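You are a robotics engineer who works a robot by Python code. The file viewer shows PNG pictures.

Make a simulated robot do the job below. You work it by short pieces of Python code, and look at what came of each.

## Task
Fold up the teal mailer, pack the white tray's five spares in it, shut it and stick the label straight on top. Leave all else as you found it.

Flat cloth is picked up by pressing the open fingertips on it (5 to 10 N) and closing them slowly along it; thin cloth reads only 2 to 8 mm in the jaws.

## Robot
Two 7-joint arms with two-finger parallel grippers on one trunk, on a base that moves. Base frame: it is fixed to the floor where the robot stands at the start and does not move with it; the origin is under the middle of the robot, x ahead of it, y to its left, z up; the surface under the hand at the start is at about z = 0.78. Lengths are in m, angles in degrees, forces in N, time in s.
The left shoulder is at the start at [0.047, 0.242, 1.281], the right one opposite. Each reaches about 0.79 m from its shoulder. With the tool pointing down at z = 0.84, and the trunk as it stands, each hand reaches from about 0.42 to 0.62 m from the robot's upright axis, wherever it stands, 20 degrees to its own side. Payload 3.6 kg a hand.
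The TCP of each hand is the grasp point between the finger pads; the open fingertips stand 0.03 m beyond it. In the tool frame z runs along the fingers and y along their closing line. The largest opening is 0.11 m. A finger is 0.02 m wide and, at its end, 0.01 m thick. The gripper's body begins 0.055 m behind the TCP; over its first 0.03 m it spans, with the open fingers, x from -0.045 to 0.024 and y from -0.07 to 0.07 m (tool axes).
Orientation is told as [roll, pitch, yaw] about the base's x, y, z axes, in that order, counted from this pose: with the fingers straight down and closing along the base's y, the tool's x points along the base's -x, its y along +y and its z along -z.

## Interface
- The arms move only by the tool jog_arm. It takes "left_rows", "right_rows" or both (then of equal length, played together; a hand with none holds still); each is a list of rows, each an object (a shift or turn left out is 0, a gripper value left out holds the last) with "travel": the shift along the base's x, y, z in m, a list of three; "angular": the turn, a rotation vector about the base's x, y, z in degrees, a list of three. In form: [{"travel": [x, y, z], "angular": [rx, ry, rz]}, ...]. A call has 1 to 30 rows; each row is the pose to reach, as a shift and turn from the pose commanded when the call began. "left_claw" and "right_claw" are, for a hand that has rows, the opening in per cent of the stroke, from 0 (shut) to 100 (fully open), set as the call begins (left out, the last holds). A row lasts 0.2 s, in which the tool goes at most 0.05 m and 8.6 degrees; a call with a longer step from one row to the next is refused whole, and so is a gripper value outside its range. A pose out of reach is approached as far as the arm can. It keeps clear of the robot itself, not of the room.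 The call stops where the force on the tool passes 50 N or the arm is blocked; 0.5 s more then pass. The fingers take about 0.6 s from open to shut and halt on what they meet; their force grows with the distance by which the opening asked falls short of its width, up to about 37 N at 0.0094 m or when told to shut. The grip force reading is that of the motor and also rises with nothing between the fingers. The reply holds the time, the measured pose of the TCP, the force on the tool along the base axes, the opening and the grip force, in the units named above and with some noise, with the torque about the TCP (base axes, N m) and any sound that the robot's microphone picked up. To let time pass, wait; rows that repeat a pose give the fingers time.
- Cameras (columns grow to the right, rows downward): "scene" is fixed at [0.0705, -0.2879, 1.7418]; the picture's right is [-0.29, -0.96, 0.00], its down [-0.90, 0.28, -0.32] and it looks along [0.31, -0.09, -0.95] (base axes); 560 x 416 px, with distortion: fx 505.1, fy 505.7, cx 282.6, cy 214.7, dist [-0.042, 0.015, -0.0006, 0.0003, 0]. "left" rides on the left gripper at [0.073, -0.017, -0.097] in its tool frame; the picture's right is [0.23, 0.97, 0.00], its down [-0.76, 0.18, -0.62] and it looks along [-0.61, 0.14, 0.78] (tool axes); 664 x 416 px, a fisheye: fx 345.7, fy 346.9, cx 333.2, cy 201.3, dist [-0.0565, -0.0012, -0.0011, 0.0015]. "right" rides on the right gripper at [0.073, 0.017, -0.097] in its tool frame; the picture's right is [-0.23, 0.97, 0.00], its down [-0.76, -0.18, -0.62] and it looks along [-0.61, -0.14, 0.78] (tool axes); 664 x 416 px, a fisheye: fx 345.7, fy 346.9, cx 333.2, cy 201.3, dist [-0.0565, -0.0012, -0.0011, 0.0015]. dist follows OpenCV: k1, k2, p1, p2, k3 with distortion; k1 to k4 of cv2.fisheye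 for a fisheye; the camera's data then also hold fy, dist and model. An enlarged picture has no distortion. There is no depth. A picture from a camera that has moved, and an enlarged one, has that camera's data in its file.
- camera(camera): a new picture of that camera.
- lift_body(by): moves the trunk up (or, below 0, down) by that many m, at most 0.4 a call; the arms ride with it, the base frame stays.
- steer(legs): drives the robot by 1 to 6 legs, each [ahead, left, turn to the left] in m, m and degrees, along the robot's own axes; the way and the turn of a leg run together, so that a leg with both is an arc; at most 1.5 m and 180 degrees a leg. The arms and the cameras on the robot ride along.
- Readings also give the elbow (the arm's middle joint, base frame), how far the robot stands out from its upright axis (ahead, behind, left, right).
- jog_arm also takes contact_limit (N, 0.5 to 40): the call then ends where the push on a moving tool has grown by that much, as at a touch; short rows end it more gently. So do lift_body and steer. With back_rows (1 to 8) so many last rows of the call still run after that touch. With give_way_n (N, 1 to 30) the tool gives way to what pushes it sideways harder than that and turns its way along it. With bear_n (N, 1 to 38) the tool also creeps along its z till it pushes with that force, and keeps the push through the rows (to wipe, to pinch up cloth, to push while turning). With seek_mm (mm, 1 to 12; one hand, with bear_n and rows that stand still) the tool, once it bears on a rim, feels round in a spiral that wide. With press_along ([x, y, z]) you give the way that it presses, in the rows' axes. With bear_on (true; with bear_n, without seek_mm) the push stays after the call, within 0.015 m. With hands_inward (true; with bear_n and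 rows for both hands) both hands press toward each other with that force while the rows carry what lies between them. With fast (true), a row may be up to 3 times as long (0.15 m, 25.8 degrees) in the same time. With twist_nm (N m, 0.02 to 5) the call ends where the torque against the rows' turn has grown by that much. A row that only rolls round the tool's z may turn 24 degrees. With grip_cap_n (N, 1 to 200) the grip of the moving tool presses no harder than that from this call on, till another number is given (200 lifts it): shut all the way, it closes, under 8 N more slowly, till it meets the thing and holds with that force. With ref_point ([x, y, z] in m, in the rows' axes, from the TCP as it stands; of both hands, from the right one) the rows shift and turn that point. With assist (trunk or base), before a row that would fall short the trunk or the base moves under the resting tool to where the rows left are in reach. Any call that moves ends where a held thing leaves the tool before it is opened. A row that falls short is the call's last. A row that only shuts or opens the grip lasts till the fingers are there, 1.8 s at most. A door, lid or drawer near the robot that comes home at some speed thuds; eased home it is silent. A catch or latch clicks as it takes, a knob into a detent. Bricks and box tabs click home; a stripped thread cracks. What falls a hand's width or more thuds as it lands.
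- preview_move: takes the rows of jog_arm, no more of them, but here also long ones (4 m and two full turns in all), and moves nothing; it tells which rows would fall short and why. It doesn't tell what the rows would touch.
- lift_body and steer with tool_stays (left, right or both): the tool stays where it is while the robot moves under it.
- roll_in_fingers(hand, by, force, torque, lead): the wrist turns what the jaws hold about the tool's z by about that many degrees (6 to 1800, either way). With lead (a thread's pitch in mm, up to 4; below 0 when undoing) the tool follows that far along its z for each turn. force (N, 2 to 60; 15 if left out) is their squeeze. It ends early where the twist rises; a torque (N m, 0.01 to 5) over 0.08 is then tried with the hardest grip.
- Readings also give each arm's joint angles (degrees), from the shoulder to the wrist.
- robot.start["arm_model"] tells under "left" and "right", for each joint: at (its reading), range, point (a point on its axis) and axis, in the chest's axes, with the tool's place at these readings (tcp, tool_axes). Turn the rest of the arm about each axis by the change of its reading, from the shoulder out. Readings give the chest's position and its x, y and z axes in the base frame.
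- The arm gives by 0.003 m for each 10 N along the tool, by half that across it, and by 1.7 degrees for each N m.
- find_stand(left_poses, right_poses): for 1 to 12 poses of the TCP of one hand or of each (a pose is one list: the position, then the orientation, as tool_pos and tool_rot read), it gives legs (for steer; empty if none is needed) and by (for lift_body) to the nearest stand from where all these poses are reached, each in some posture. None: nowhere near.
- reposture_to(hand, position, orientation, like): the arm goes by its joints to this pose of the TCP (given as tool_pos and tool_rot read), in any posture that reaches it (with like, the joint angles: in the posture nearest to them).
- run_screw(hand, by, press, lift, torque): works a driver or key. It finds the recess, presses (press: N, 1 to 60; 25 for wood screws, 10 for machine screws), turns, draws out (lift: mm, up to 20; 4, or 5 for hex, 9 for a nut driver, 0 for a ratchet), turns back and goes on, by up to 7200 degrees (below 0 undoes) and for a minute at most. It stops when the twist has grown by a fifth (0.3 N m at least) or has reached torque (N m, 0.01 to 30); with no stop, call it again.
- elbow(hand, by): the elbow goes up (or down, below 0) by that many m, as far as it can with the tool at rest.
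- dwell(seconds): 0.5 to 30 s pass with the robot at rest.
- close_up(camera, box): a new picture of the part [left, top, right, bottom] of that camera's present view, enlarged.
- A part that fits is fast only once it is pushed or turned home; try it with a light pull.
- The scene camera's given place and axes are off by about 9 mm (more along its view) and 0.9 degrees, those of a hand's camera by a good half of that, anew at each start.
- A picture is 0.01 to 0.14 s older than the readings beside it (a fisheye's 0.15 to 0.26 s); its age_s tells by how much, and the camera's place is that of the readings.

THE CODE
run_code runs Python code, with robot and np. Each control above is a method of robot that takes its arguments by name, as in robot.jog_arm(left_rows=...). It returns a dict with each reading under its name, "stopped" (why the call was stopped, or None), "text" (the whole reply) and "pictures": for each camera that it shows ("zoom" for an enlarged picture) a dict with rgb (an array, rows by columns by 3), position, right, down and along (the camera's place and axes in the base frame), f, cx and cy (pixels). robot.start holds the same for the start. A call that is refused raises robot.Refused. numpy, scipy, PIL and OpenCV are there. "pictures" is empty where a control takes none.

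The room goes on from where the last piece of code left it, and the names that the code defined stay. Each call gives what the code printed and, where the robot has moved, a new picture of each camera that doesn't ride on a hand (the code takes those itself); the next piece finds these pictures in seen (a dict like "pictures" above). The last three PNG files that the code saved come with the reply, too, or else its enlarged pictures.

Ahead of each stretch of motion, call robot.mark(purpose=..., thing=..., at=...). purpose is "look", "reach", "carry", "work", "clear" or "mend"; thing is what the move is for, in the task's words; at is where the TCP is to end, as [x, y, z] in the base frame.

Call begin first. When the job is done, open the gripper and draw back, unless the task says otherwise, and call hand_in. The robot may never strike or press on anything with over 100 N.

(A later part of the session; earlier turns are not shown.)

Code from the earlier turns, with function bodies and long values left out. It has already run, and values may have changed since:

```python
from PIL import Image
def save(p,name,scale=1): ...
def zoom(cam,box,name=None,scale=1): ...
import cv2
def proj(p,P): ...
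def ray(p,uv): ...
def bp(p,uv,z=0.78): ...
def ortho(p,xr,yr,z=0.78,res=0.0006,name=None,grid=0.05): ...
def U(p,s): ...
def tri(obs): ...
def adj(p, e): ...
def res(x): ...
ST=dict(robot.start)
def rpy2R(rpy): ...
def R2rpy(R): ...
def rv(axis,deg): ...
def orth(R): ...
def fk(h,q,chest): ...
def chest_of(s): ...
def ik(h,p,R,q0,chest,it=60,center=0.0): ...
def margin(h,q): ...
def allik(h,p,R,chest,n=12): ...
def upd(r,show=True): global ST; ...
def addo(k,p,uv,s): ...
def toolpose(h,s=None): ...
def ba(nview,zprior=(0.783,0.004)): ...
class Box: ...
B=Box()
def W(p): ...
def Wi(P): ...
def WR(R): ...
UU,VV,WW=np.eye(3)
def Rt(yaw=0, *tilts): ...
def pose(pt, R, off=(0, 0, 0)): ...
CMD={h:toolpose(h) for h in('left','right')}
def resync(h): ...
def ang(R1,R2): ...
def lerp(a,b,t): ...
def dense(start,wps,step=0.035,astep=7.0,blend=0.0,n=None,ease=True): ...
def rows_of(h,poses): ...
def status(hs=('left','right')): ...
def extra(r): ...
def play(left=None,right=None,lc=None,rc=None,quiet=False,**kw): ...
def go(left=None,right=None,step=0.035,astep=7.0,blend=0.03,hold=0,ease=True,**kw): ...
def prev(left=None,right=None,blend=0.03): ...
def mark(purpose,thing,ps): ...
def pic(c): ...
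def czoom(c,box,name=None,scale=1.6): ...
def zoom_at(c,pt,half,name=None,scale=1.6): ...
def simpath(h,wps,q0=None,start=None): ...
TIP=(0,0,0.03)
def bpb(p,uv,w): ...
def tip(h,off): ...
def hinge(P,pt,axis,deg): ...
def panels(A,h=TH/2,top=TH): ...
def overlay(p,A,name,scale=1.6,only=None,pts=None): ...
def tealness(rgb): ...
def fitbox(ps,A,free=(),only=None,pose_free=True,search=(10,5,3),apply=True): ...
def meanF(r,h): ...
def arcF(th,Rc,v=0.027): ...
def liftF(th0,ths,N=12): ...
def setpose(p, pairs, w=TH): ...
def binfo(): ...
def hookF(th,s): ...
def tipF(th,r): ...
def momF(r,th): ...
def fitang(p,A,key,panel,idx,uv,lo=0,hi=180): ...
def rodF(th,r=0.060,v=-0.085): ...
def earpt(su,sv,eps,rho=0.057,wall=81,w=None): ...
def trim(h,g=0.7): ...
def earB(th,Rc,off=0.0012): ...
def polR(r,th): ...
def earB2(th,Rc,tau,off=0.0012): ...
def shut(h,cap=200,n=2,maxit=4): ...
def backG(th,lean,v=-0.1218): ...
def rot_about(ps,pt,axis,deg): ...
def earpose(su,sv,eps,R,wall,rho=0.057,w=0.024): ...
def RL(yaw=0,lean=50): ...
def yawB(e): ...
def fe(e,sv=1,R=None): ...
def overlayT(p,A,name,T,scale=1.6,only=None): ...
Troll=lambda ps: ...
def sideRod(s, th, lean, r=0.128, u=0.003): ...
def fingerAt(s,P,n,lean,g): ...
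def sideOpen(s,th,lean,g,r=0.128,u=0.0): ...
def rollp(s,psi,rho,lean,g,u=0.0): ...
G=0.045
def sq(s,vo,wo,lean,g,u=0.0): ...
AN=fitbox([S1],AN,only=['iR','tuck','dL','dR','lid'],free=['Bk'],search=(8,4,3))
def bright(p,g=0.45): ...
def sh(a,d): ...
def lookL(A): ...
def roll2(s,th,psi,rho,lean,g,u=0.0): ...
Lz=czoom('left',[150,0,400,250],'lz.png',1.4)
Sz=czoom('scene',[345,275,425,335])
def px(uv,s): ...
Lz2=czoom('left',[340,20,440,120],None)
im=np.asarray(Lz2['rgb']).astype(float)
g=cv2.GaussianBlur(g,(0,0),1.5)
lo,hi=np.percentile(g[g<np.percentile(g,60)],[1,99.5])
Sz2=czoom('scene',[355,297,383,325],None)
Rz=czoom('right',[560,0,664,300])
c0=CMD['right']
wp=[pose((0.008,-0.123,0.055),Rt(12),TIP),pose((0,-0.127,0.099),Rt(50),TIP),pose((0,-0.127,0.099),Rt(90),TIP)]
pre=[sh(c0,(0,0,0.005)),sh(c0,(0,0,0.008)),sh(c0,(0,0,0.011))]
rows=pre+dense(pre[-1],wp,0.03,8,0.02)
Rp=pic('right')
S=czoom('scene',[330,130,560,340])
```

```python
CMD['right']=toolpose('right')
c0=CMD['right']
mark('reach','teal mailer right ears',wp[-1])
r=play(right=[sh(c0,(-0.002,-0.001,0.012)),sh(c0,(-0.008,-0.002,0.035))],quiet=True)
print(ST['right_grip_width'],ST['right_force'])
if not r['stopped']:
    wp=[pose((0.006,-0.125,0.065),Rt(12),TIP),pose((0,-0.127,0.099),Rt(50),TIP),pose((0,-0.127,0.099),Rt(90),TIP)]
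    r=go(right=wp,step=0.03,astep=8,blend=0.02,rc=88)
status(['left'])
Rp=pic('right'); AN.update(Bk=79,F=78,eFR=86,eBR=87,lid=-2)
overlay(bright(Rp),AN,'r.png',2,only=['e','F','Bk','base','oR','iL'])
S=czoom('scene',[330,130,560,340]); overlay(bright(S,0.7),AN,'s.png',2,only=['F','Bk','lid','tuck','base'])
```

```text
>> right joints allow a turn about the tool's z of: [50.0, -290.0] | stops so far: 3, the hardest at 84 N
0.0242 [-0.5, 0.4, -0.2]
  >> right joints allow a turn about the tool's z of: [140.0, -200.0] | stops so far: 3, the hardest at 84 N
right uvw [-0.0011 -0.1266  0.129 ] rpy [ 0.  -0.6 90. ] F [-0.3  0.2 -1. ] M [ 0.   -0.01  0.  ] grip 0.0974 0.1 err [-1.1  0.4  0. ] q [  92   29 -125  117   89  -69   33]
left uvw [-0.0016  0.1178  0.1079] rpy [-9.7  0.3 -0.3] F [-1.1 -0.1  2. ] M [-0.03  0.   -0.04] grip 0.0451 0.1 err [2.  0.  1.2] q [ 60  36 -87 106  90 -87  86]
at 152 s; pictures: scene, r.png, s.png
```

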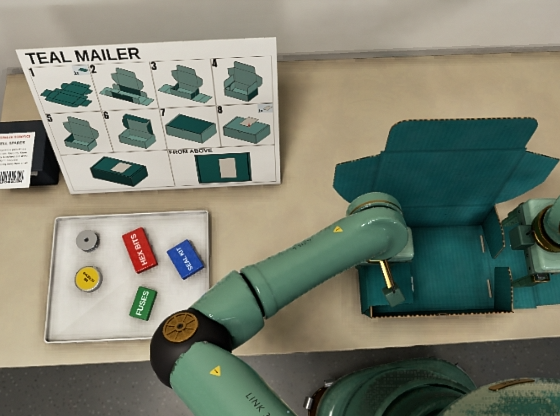

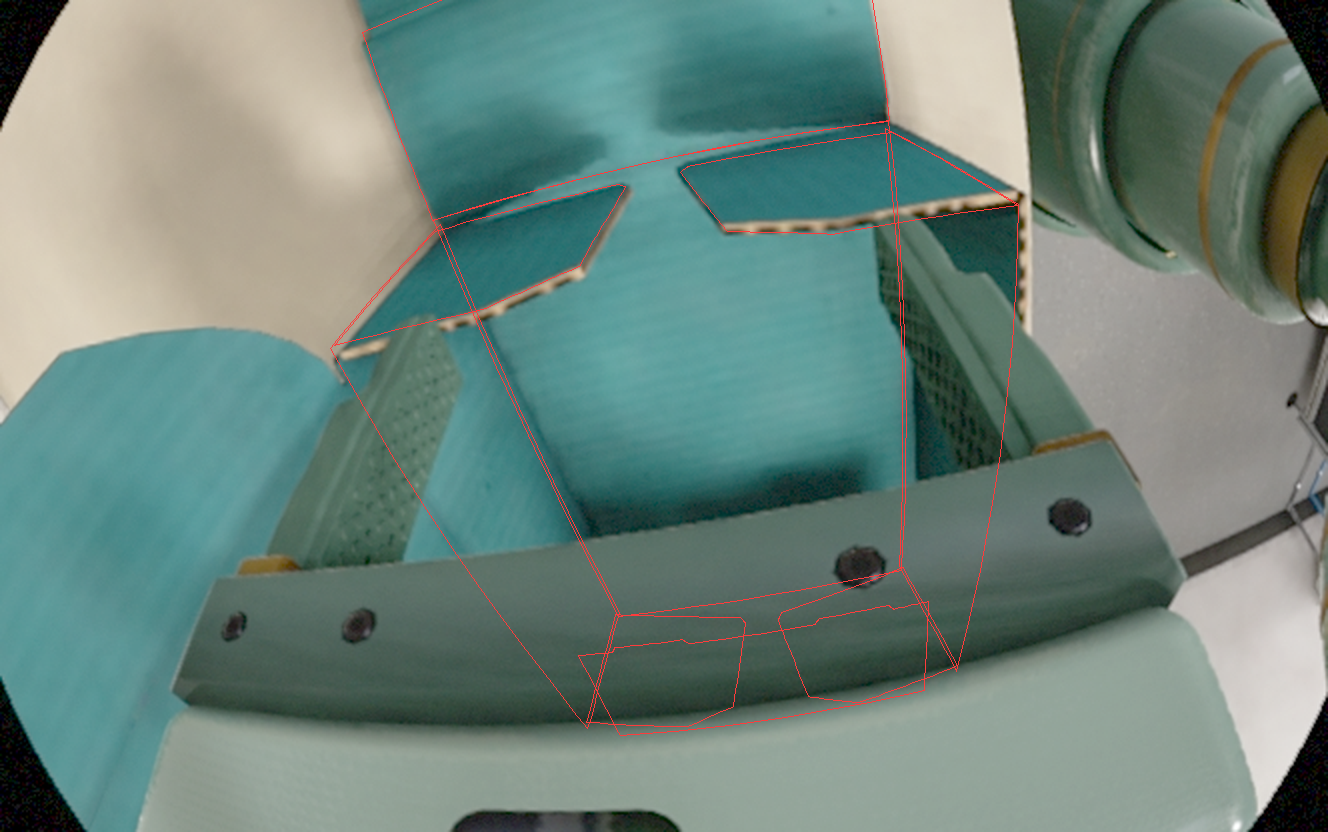

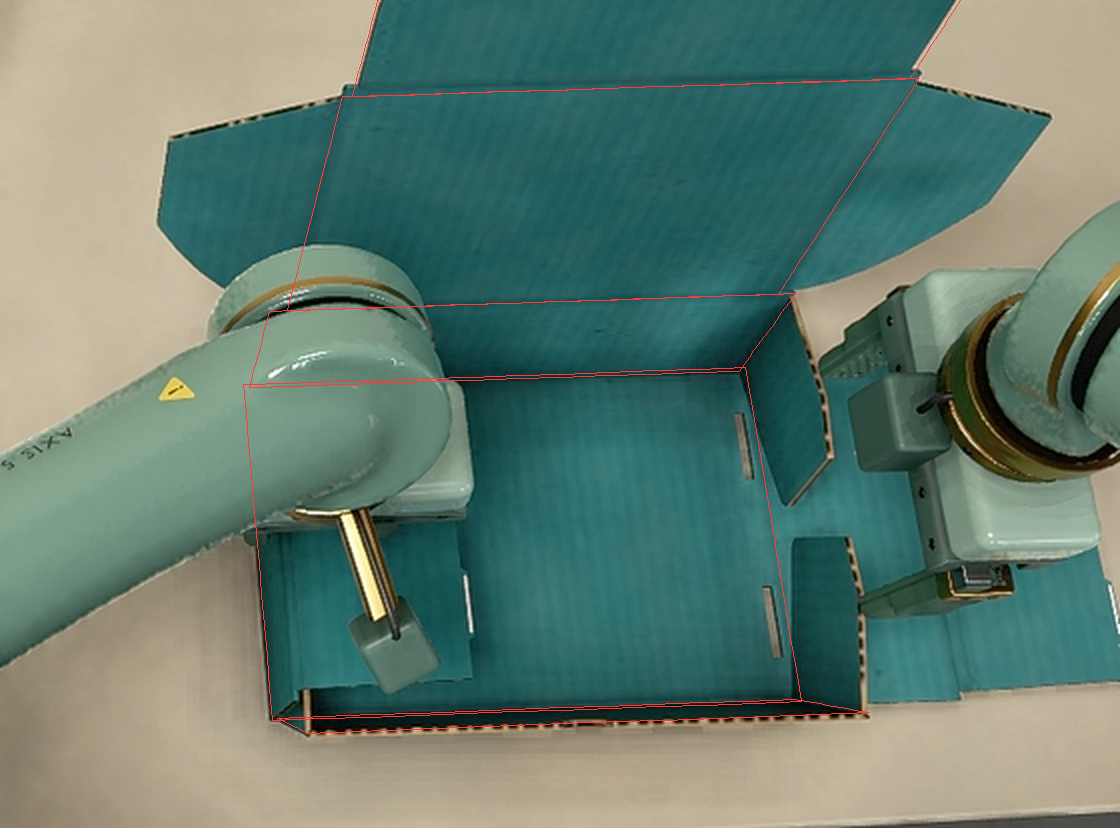

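```python
trim('right')
def ey(w): return pose((0,-0.126,w),Rt(90),TIP)
mark('work','teal mailer front and back walls',ey(0.074))
r=play(right=[ey(0.091),ey(0.084),ey(0.0805),ey(0.0785)])
if not r['stopped']:
    for pct,w in((78,0.0755),(68,0.0725),(62,0.0695)):
        r=play(right=[ey(w)],rc=pct)
        if r['stopped'] or abs(ST['right_force'][2])>28: break
status(['left'])
Rp=pic('right'); AN.update(Bk=88,F=88,eFR=86,eBR=87,lid=-1)
overlay(bright(Rp),AN,'r.png',2,only=['e','F','Bk','base','oR','iL'])
S=czoom('scene',[330,130,560,340]); overlay(bright(S,0.7),AN,'s.png',2,only=['F','Bk','lid','tuck','base'])
```

```text
>> right joints allow a turn about the tool's z of: [140.0, -200.0] | stops so far: 3, the hardest at 84 N
right uvw [-0.0012 -0.1253  0.1123] rpy [-0.1 -0.  90. ] F [-0.  -1.4  6.8] M [ 0.   -0.01  0.05] grip 0.0967 0.0 err [-1.2  0.7  3.8] q [  90   28 -125  114   87  -69   32]
  >> right joints allow a turn about the tool's z of: [140.0, -200.0] | stops so far: 3, the hardest at 84 N
right uvw [-1.000e-04 -1.255e-01  1.101e-01] rpy [-0.4  0.  90.2] F [ 0.9  0.2 11.6] M [ 0.02 -0.11  0.03] grip 0.0857 0.0 err [-0.1  0.5  4.6] q [  89   28 -125  114   86  -68   32]
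  >> right joints allow a turn about the tool's z of: [140.0, -200.0] | stops so far: 3, the hardest at 84 N
right uvw [ 0.001  -0.1253  0.1087] rpy [-0.4 -0.1 90.2] F [-0.2 -1.2 15.2] M [ 0.01 -0.12 -0.01] grip 0.0735 0.1 err [1.  0.7 6.2] q [  89   28 -125  114   86  -68   32]
  >> right joints allow a turn about the tool's z of: [140.0, -200.0] | stops so far: 3, the hardest at 84 N
right uvw [ 0.0018 -0.1245  0.1071] rpy [-0.6  0.1 90.3] F [ 0.9 -1.4 18.5] M [ 0.02 -0.06  0.02] grip 0.0675 0.0 err [1.8 1.5 7.6] q [  89   28 -126  114   86  -69   32]
left uvw [-0.0036  0.1171  0.1079] rpy [-9.6  0.4 -0.2] F [0.4 0.9 1.7] M [-0.03  0.03  0.01] grip 0.045 0.1 err [ 0.  -0.6  1.2] q [ 60  36 -87 106  89 -87  86]
at 156 s; pictures: scene, r.png, s.png
```

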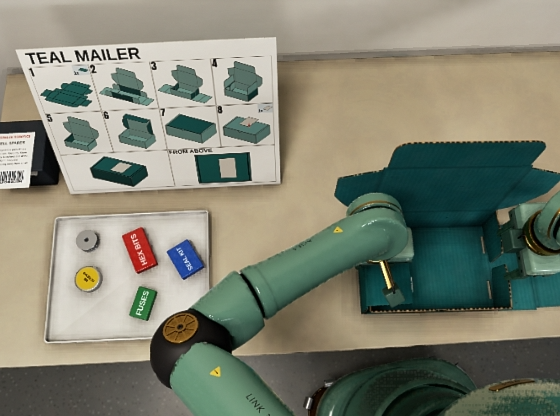

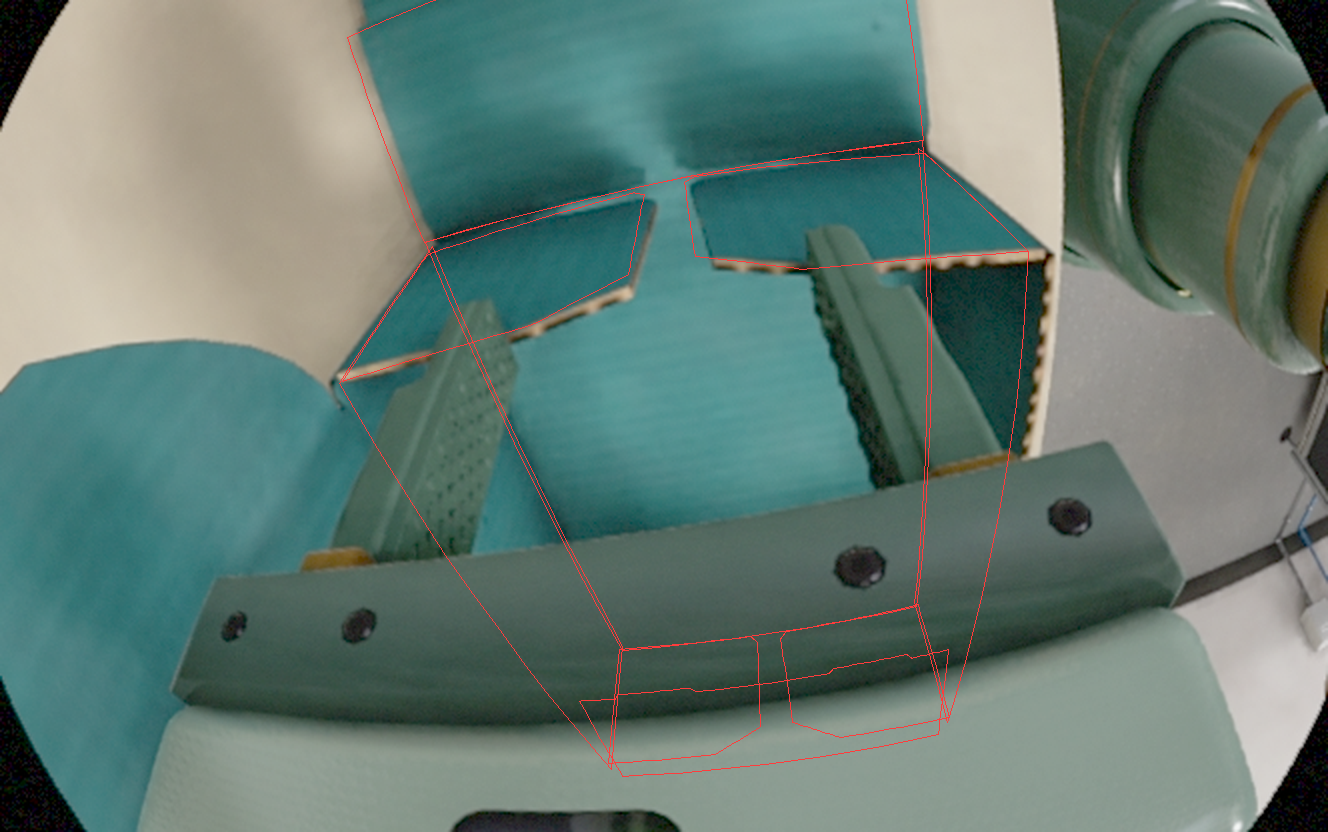

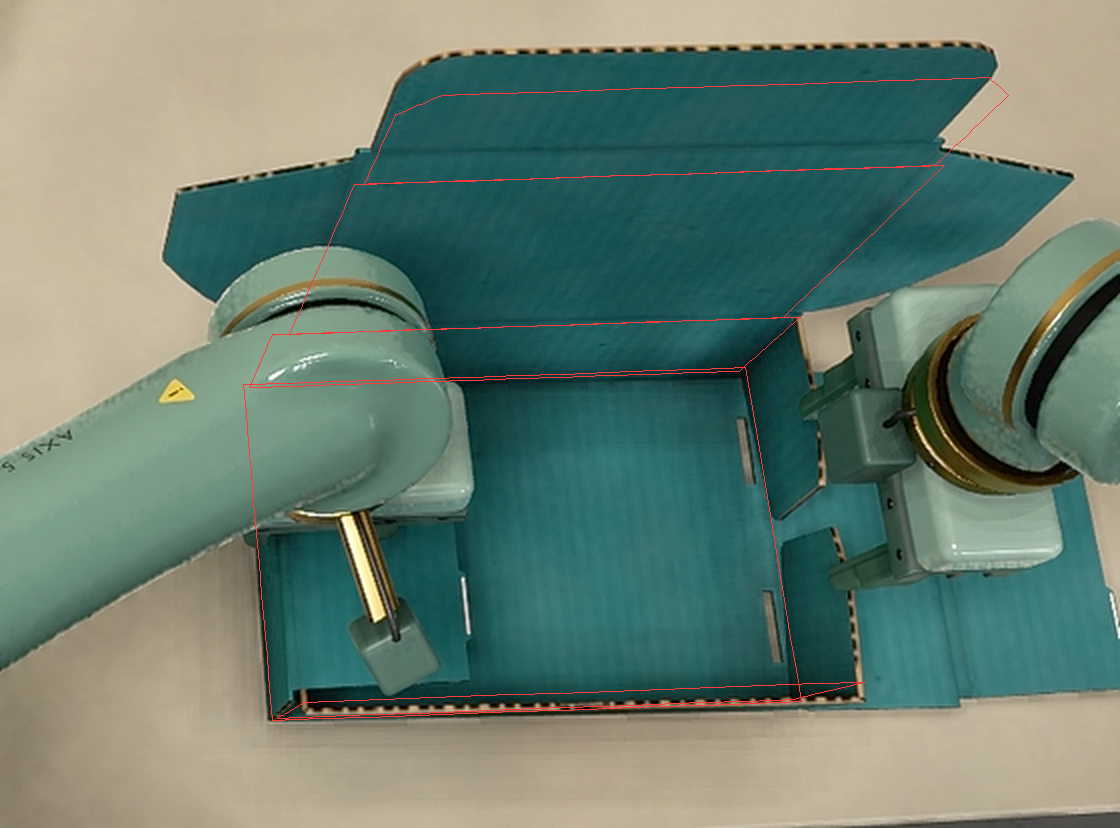

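```python
def astr(s,vi,wi,lean,g,u=0.0): return pose((u,s*vi,wi),Rt(0,(UU,-s*lean)),(0,-s*g/2,0.03))
wp=[astr(1,0.0902,0.076,7,G,-0.003),astr(1,0.0905,0.069,5,G,-0.002),astr(1,0.0905,0.061,2,G,-0.001),astr(1,0.0895,0.052,0,G,0)]
mark('work','teal mailer left side wall',wp[-1])
r=go(left=wp,step=0.007,blend=0.004,contact_limit=20)
status(['right'])
AN.update(oL=87,sL=90,iL=40,F=86,Bk=86)
Lz=czoom('left',[150,0,480,300]); overlay(bright(Lz),AN,'lz.png',1.5,only=['iL','oL'])
Sz=czoom('scene',[345,275,425,335]); overlay(bright(Sz,0.7),AN,'z2.png',2,only=['eFL','F','oL','iL'])
```

```text
>> left joints allow a turn about the tool's z of: [260.0, -80.0] | stops so far: 3, the hardest at 84 N
left uvw [0.0003 0.1118 0.0833] rpy [-0.1  0.2 -0.2] F [-0.4 -0.6  2. ] M [-0.06  0.04 -0.01] grip 0.0452 0.0 err [ 0.3 -0.2  1.3] q [ 61  29 -92 100  86 -94  93]
right uvw [ 0.0016 -0.1243  0.107 ] rpy [-0.5 -0.1 90.2] F [ 2.2  1.  19.6] M [ 0.08 -0.07 -0.02] grip 0.0675 0.2 err [1.6 1.7 7.5] q [  89   28 -125  114   86  -68   32]
at 157 s; pictures: scene, lz.png, z2.png
```

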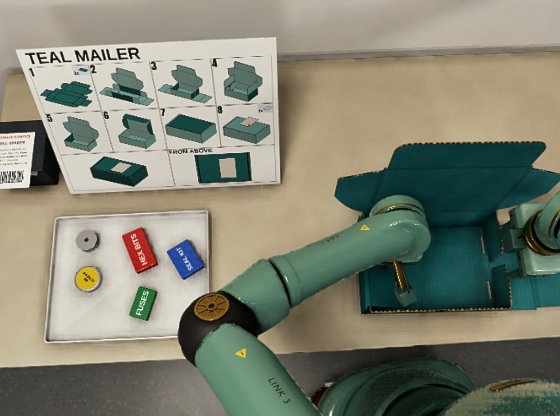

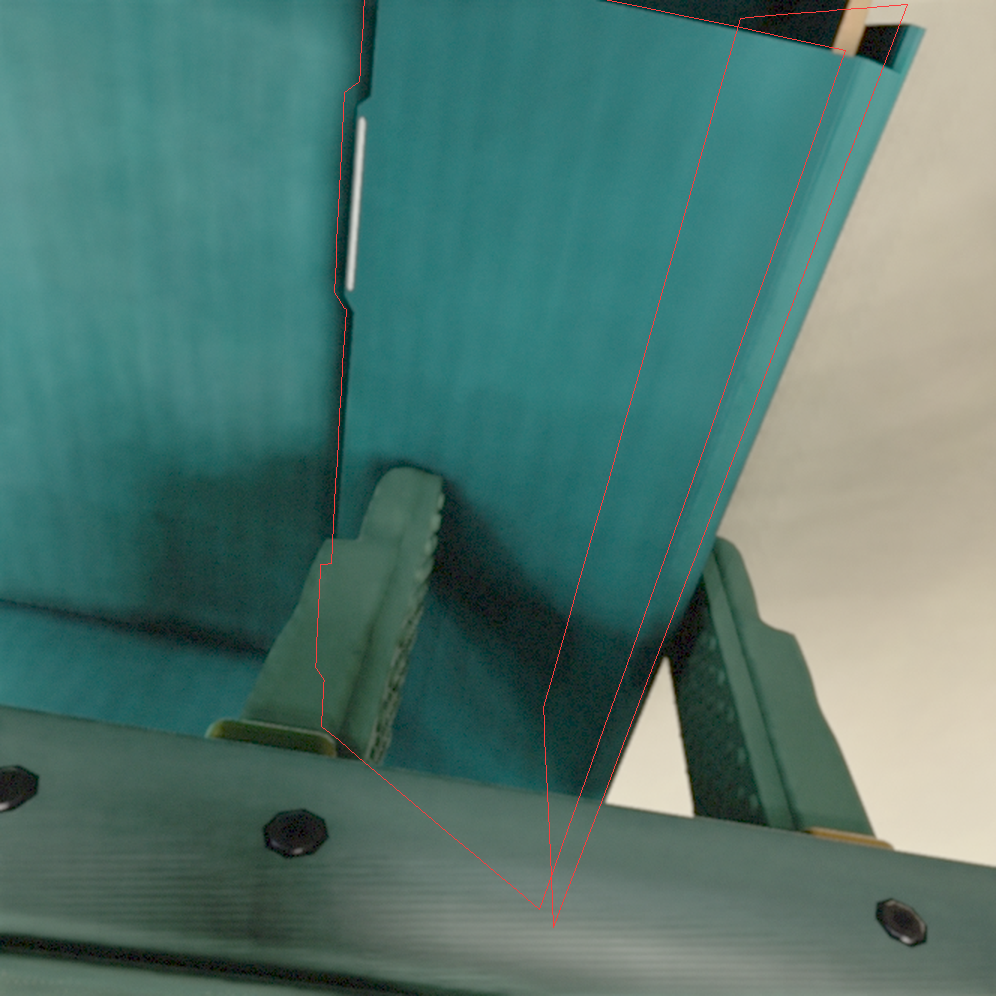

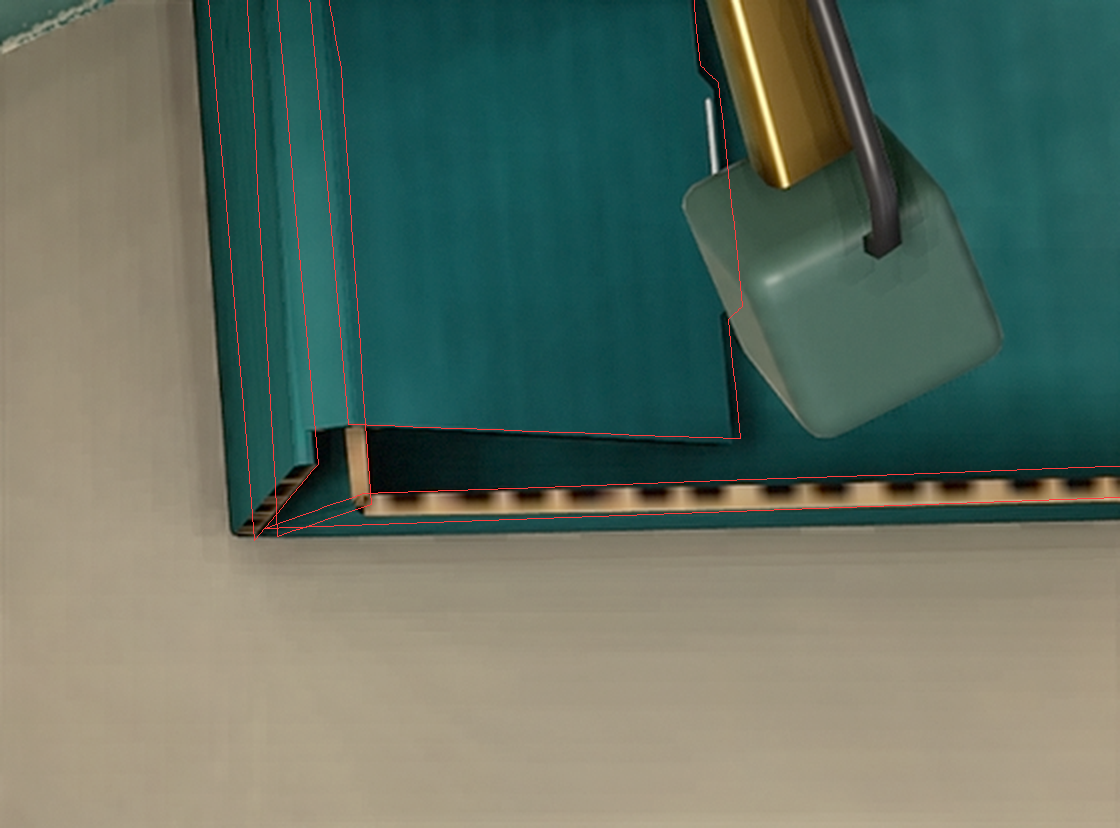

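```python
def mid(s,v,w,u=0.0): return pose((u,s*v,w),Rt(0),TIP)
mark('work','teal mailer left side wall',mid(1,0.125,0.038))
for g,v,w in ((0.035,0.1168,0.046),(0.025,0.1212,0.041),(0.016,0.1245,0.038)):
    r=play(left=[mid(1,v,w)],lc=g/0.1107*100)
    if r['stopped'] or np.linalg.norm(ST['left_force'])>15: break
status(['right'])
AN.update(oL=89,sL=90,iL=82)
Lz=czoom('left',[200,0,480,300]); overlay(bright(Lz),AN,'lz.png',1.5,only=['iL','oL','slot'])
Sz=czoom('scene',[345,275,425,335]); overlay(bright(Sz,0.7),AN,'z2.png',2,only=['eFL','F','oL','iL'])
```

```text
>> left joints allow a turn about the tool's z of: [260.0, -80.0] | stops so far: 3, the hardest at 84 N
left uvw [0.0004 0.1152 0.0777] rpy [ 0.3  0.1 -0.2] F [-0.1 -1.8  1.9] M [-0.08 -0.02 -0.04] grip 0.0327 1.3 err [ 0.4 -1.6  1.7] q [ 61  30 -92 100  85 -93  92]
  >> left joints allow a turn about the tool's z of: [260.0, -80.0] | stops so far: 3, the hardest at 84 N
left uvw [-1.000e-04  1.181e-01  7.230e-02] rpy [ 0.1  0.  -0.2] F [ 0.5 -1.6  1.4] M [-0.07 -0.02 -0.01] grip 0.0252 0.4 err [-0.1 -3.1  1.3] q [ 60  30 -92  99  85 -92  91]
  >> left joints allow a turn about the tool's z of: [260.0, -80.0] | stops so far: 3, the hardest at 84 N
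left uvw [-0.0005  0.1229  0.0693] rpy [-0.1  0.  -0.4] F [-1.3 -2.3  1.7] M [-0.06  0.02 -0.01] grip 0.0163 1.2 err [-0.5 -1.6  1.3] q [ 60  30 -92  99  84 -92  90]
right uvw [ 0.0015 -0.1248  0.107 ] rpy [-0.4 -0.3 90.1] F [ 1.8 -0.4 19.1] M [ 0.02 -0.02 -0.03] grip 0.0675 0.1 err [1.5 1.2 7.5] q [  89   28 -125  114   86  -68   32]
at 159 s; pictures: scene, lz.png, z2.png
```

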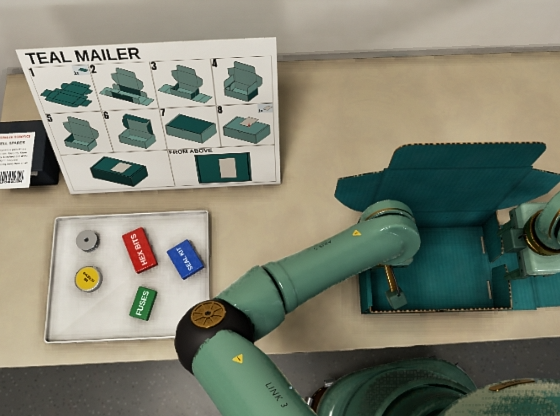

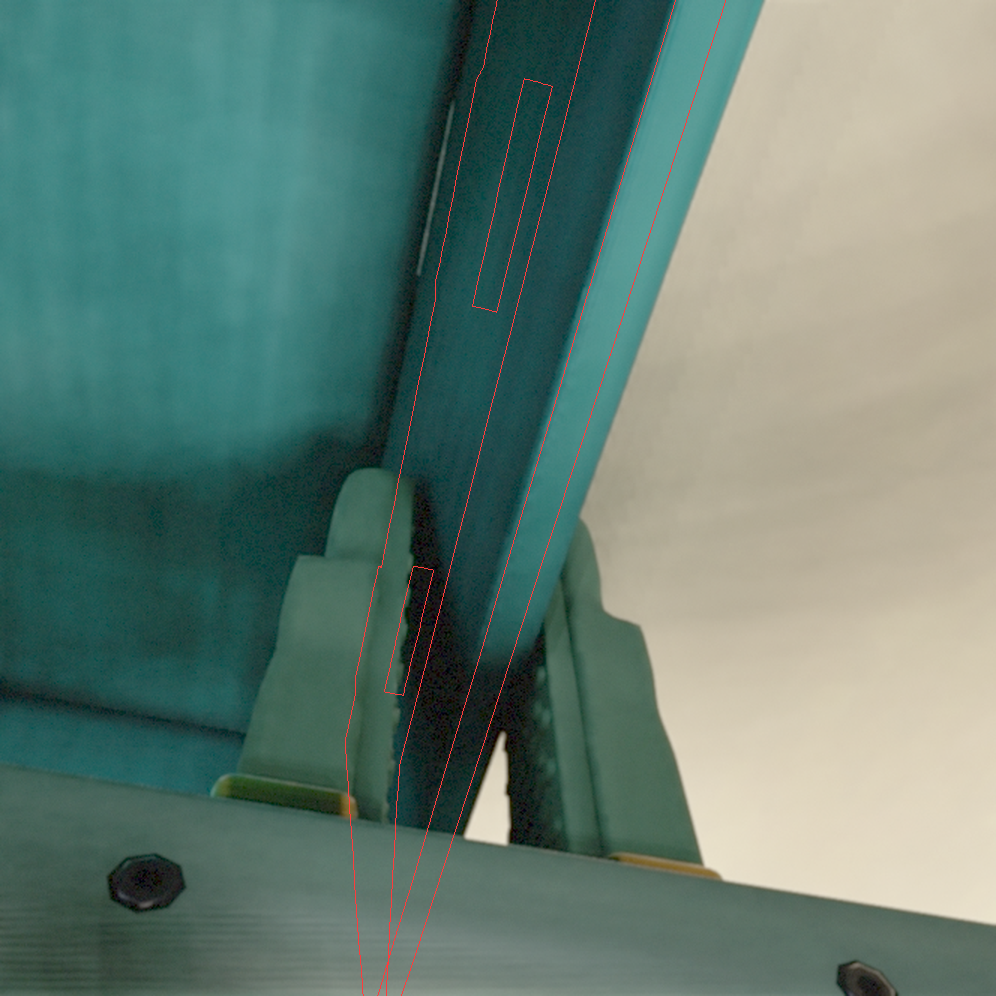

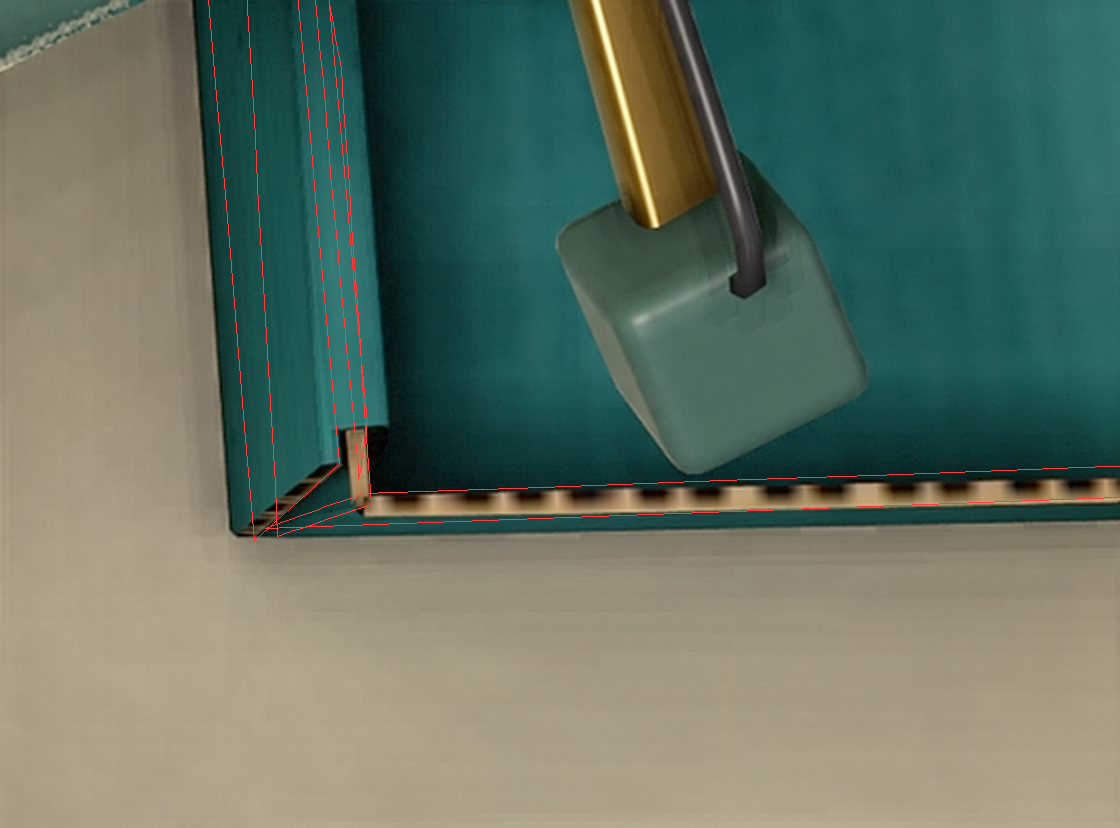

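```python
r=play(left=[mid(1,0.126,0.038)]*3,lc=0,grip_cap_n=25)
print(r['text'][-600:])
status(['right'])
AN.update(oL=90,sL=90,iL=90)
Lz=czoom('left',[200,0,480,300]); overlay(bright(Lz,0.5),AN,'lz.png',1.5,only=['slot'])
Sz=czoom('scene',[345,275,425,335]); overlay(bright(Sz,0.7),AN,'z2.png',2,only=['eFL','F','oL','iL'])
```

```text
>> left joints allow a turn about the tool's z of: [260.0, -80.0] | stops so far: 3, the hardest at 84 N
left uvw [-0.0021  0.1257  0.0679] rpy [ 0.1  0.1 -0. ] F [-0.4 -2.5  0.9] M [ 0.12 -0.07 -0.08] grip 0.0085 25.5 err [-2.1 -0.3 -0.1] q [ 60  31 -92  99  84 -92  91]
1, 19.3]
right_mean force: [1.82, -0.31, 18.76]
right_moment: [0.0, -0.06, -0.01]
right_grip_width: 0.0675
right_grasp_force: 0.1
right_joint angles: [88.8, 28.2, -125.4, 113.7, 85.7, -68.1, 32.0]
right_elbow: [0.1166, -0.9748, 1.2384]
left joints allow a turn about the tool's z of: [260.0, -80.0]
trunk travel left (down, up): [-0.398, 0.365]
robot x, y, heading: [-0.1687, -0.5716, -6.4]
stands out: [0.437, 0.292, 0.437, 0.441]
chest position: [-0.1431, -0.574, 1.2843]
chest axes: [[0.991, -0.1111, -0.0742], [0.1114, 0.9938, 0.0], [0.0737, -0.0083, 0.9972]]
stops so far: 3, the hardest at 84 N
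right uvw [ 0.0015 -0.1248  0.107 ] rpy [-0.4 -0.3 90.2] F [ 2.2 -0.5 19.3] M [ 0.02 -0.06 -0.01] grip 0.0675 0.1 err [1.5 1.2 7.5] q [  89   28 -125  114   86  -68   32]
at 160 s; pictures: scene, lz.png, z2.png
```

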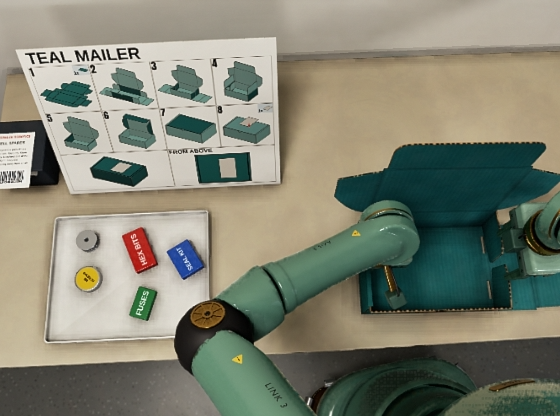

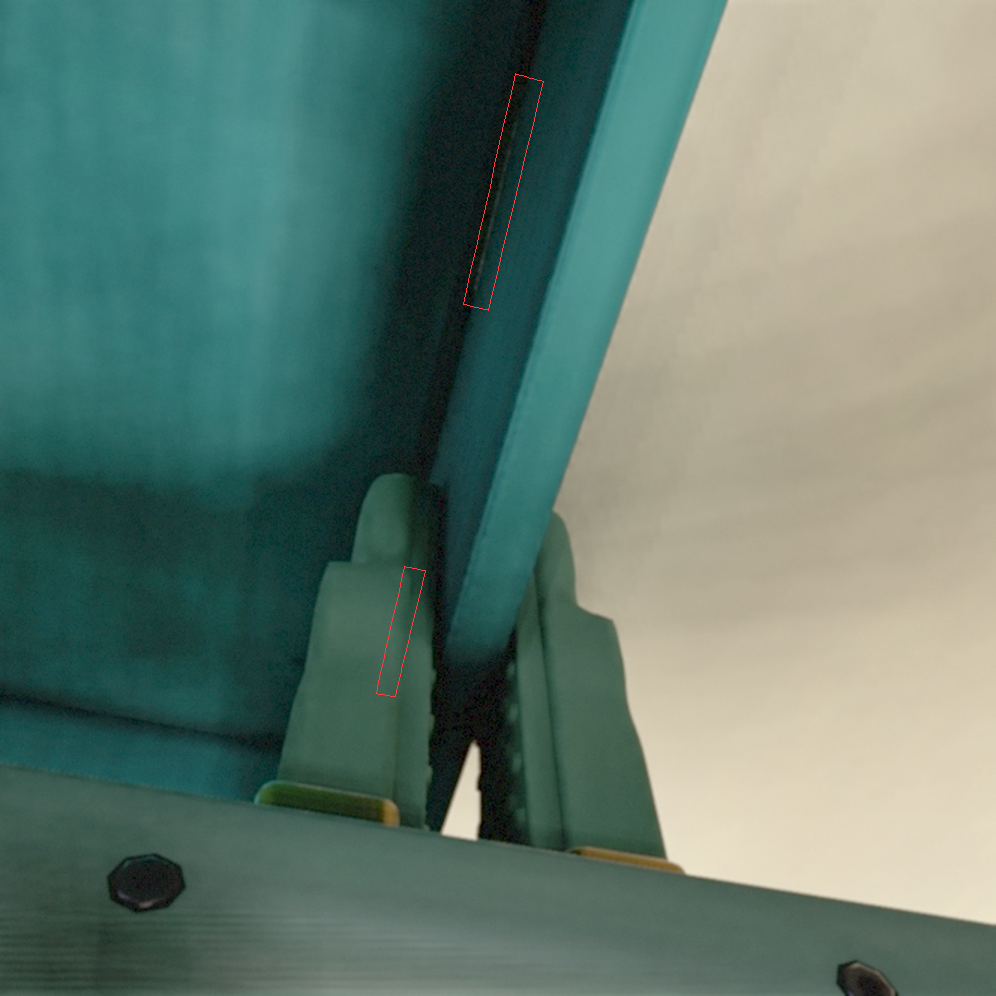

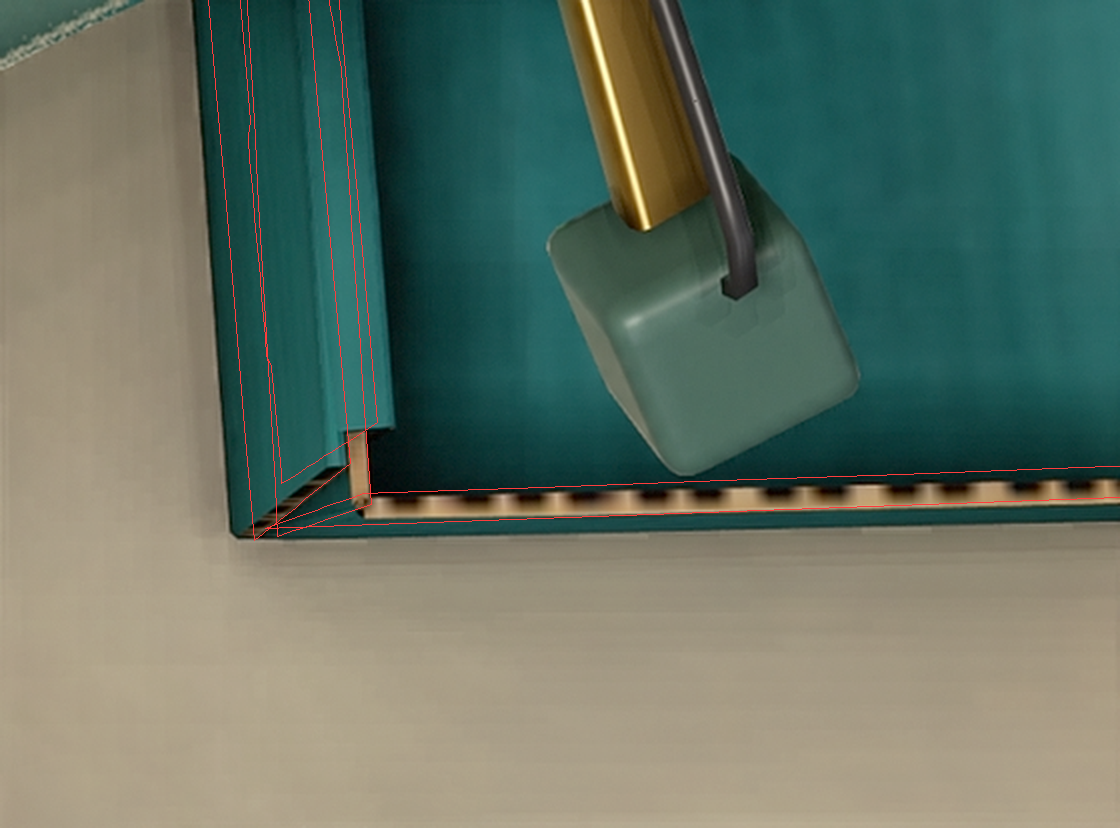

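```python
c0=CMD['left']
mark('work','teal mailer left side wall tabs',sh(c0,(0,0,-0.01)))
r=play(left=[sh(c0,(0,0,-0.004*i)) for i in range(1,5)])
status(['right'])
Lz=czoom('left',[280,0,420,160]); save(bright(Lz,0.45),'lz.png',1.5)
Sz=czoom('scene',[355,297,383,325],None); save(bright(Sz,0.6),'b.png',2)
```

```text
>> left joints allow a turn about the tool's z of: [260.0, -80.0] | stops so far: 3, the hardest at 84 N
left uvw [0.0006 0.1244 0.0626] rpy [ 0.1 -0.4 -0.3] F [-4.8  0.2 26.7] M [ 0.04  0.06 -0.15] grip 0.0086 21.1 err [ 0.6 -1.6 10.6] q [ 59  30 -92  98  83 -91  89]
right uvw [ 0.0014 -0.125   0.107 ] rpy [-0.5 -0.3 90.1] F [ 2.5 -1.1 18.3] M [ 0.01  0.01 -0.03] grip 0.0676 0.0 err [1.4 1.  7.5] q [  89   28 -125  114   86  -68   32]
at 162 s; pictures: scene, lz.png, b.png
```

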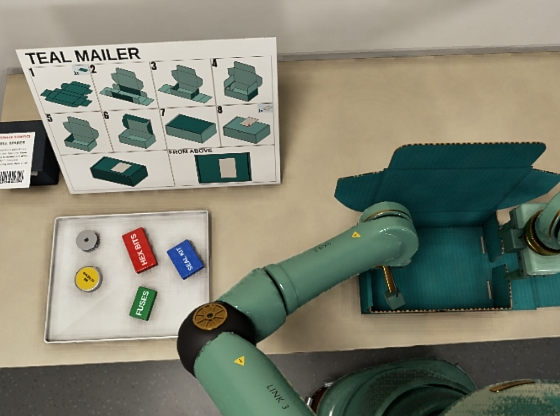

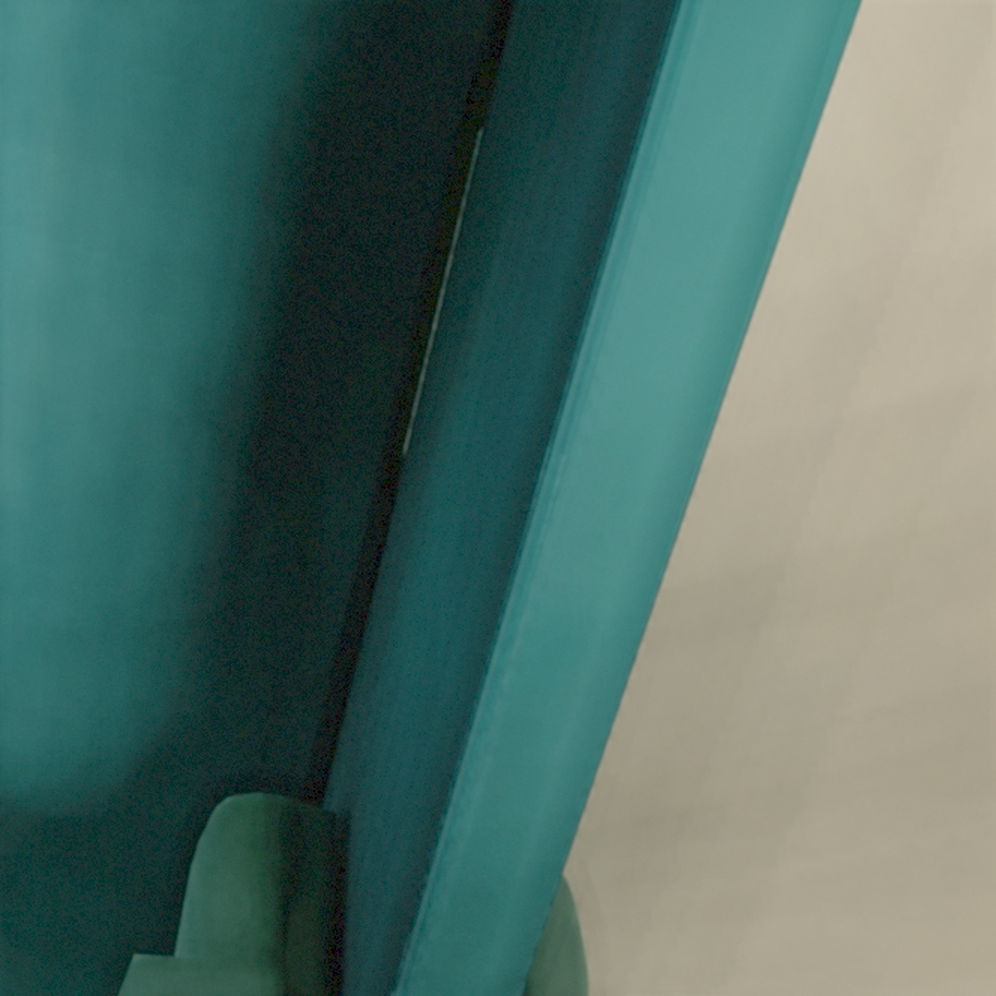

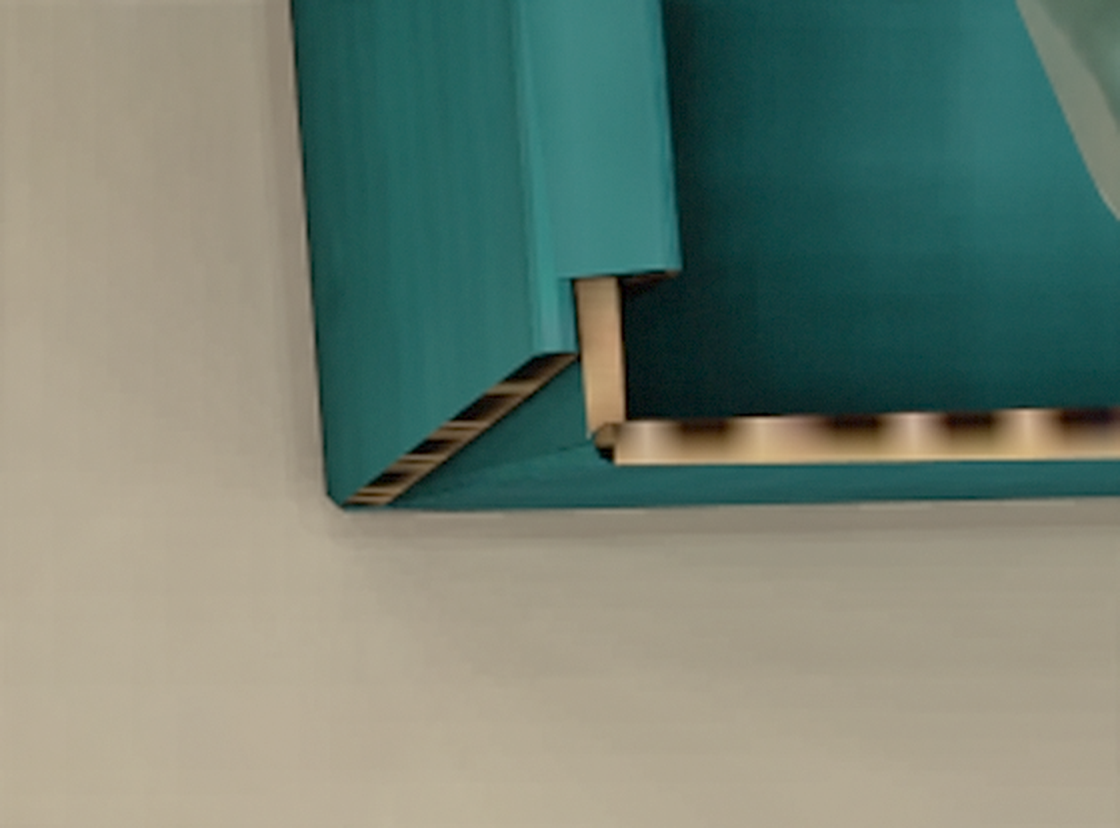

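```python
print(r['text'][:900])
acc=[]
for i in range(6):
    Z=czoom('left',[320,0,384,90]); acc.append(np.asarray(Z['rgb']).astype(float))
im=np.mean(acc,0); print(im.shape)
g=np.clip((im-np.percentile(im,0.5))/45,0,1)**0.7*255
Z2=dict(Z); Z2['rgb']=g.astype(np.uint8)
save(Z2,'a.png',1.5)
for uv in ((481,128),(405,455)): print([bpb(Lz,px(uv,1.5),w).round(4) for w in (0.0027,0.005)])
print('top inner',[bpb(Lz,px(uv,1.5),0.0804).round(4) for uv in ((672,0),(395,995))],'top outer',[bpb(Lz,px(uv,1.5),0.0804).round(4) for uv in ((861,0),(565,870))])
print(Wi(Lz['position']))
```

```text
time_s: 161.8
left_tool_pos: [0.2264, -0.497, 0.8426]
left_tool_rot: [0.1, -0.4, -16.3]
left_force: [-4.6, 1.5, 26.7]
left_moment: [0.06, 0.05, -0.15]
left_grip_width: 0.0086
left_grasp_force: 21.1
left_joint angles: [58.9, 30.2, -91.5, 97.8, 82.9, -90.7, 89.2]
left_elbow: [0.1483, -0.23, 1.1139]
right_tool_pos: [0.1586, -0.737, 0.887]
right_tool_rot: [-0.5, -0.3, 74.1]
right_force: [2.1, -1.7, 18.3]
right_moment: [0.01, 0.01, -0.03]
right_grip_width: 0.0676
right_grasp_force: 0.0
right_joint angles: [88.7, 28.2, -125.3, 113.5, 85.9, -68.0, 31.7]
right_elbow: [0.1166, -0.9748, 1.2384]
left joints allow a turn about the tool's z of: [260.0, -80.0]
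trunk travel left (down, up): [-0.398, 0.365]
robot x, y, heading: [-0.1686, -0.5716, -6.4]
stands out: [0.437, 0.292, 0.435, 0.441]
chest position: [-0.1444, -0.5739, 1.2844]
chest axes: [[0.9911, -0.1112, -0.0727], [0.1115, 0.9938, 0.0], [0.07
(664, 664, 3)
[array([-0.056 ,  0.1203,  0.0027]), array([-0.0562,  0.1201,  0.005 ])]
[array([-0.0301,  0.1202,  0.0027]), array([-0.0308,  0.12  ,  0.005 ])]
top inner [array([-0.0704,  0.1209,  0.0804]), array([-0.0217,  0.1208,  0.0804])] top outer [array([-0.0721,  0.1284,  0.0804]), array([-0.0317,  0.1281,  0.0804])]
[-0.0734672   0.10814602  0.16603369]
at 162 s; pictures: a.png
```

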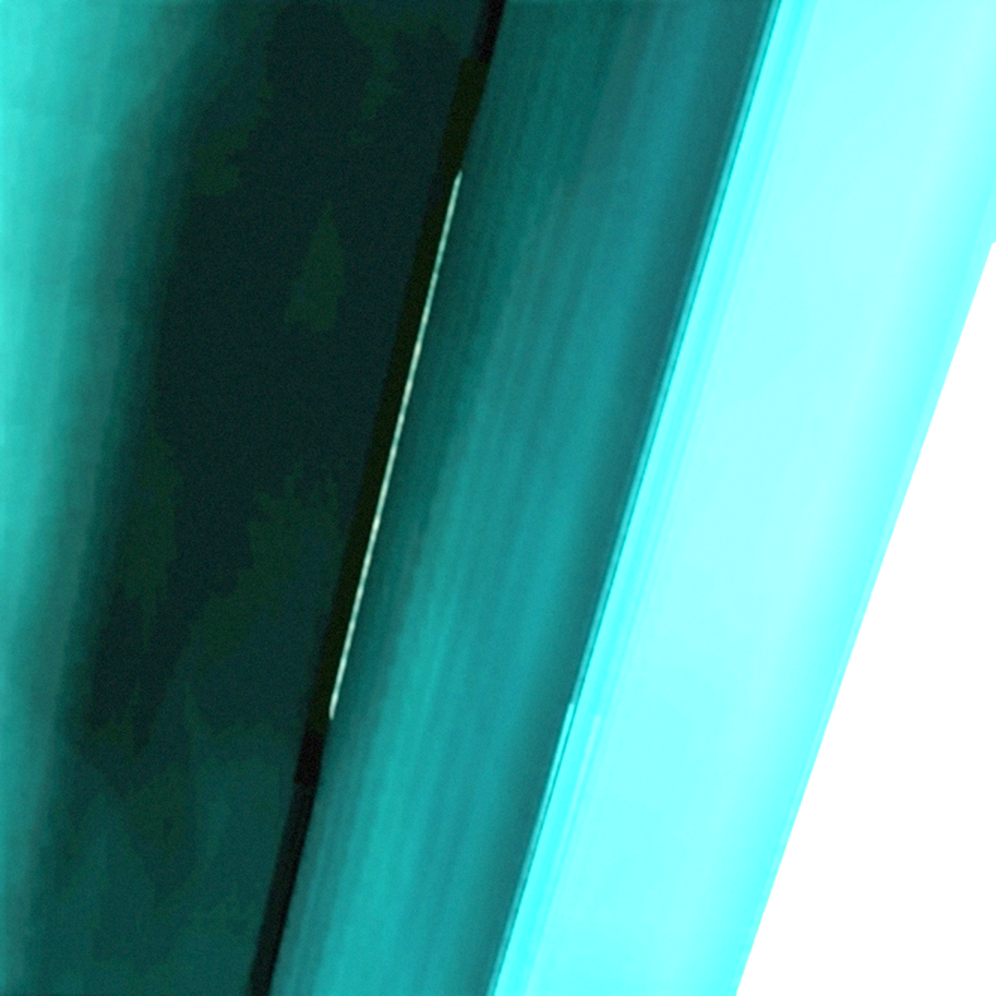

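```python
mark('work','teal mailer front and back walls',ey(0.074))
for pct,w in((56,0.068),(51,0.0665)):
    r=play(right=[ey(w)],rc=pct); status(['left'])
    if r['stopped'] or abs(ST['right_force'][2])>30 or 'click' in r['text']: break
Rp=pic('right'); AN.update(Bk=89,F=89)
overlay(bright(Rp),AN,'r.png',2,only=['e','F','Bk','base','oR','iL'])
def tabzoom(c='left',box=(320,0,384,90),name='a.png',n=5):
    acc=[]
    for i in range(n):
        Z=czoom(c,list(box)); acc.append(np.asarray(Z['rgb']).astype(float))
    im=np.mean(acc,0); Z2=dict(Z); Z2['rgb']=(np.clip((im-np.percentile(im,0.5))/45,0,1)**0.7*255).astype(np.uint8); save(Z2,name,1.5); return Z2
Za=tabzoom()
Sz=czoom('scene',[355,297,383,325],None); save(bright(Sz,0.6),'b.png',2)
```

```text
>> right joints allow a turn about the tool's z of: [140.0, -200.0] | stops so far: 3, the hardest at 84 N
right uvw [-0.0002 -0.1244  0.1048] rpy [-0.4  0.  90.1] F [ 4.3 -0.8 18.8] M [ 0.02 -0.03 -0.02] grip 0.0605 0.0 err [-0.2  1.6  6.8] q [  89   28 -125  113   86  -68   32]
left uvw [0.0006 0.1244 0.0622] rpy [ 0.1 -0.4 -0.3] F [-5.   1.7 24.6] M [ 0.07  0.12 -0.15] grip 0.0085 20.2 err [ 0.6 -1.6 10.2] q [ 59  30 -92  98  83 -91  89]
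  >> right joints allow a turn about the tool's z of: [140.0, -200.0] | stops so far: 3, the hardest at 84 N
right uvw [-0.0006 -0.125   0.1046] rpy [-0.2 -0.2 90.1] F [ 3.5 -1.1 19.5] M [-0.05 -0.05  0.  ] grip 0.0551 0.0 err [-0.6  1.   8.1] q [  88   28 -125  113   86  -68   32]
left uvw [0.0007 0.1244 0.0621] rpy [ 0.1 -0.4 -0.3] F [-3.3  1.  24.4] M [ 0.01  0.07 -0.12] grip 0.0085 19.8 err [ 0.7 -1.6 10.1] q [ 59  30 -92  98  83 -91  89]
at 163 s; pictures: scene, r.png, a.png, b.png
```

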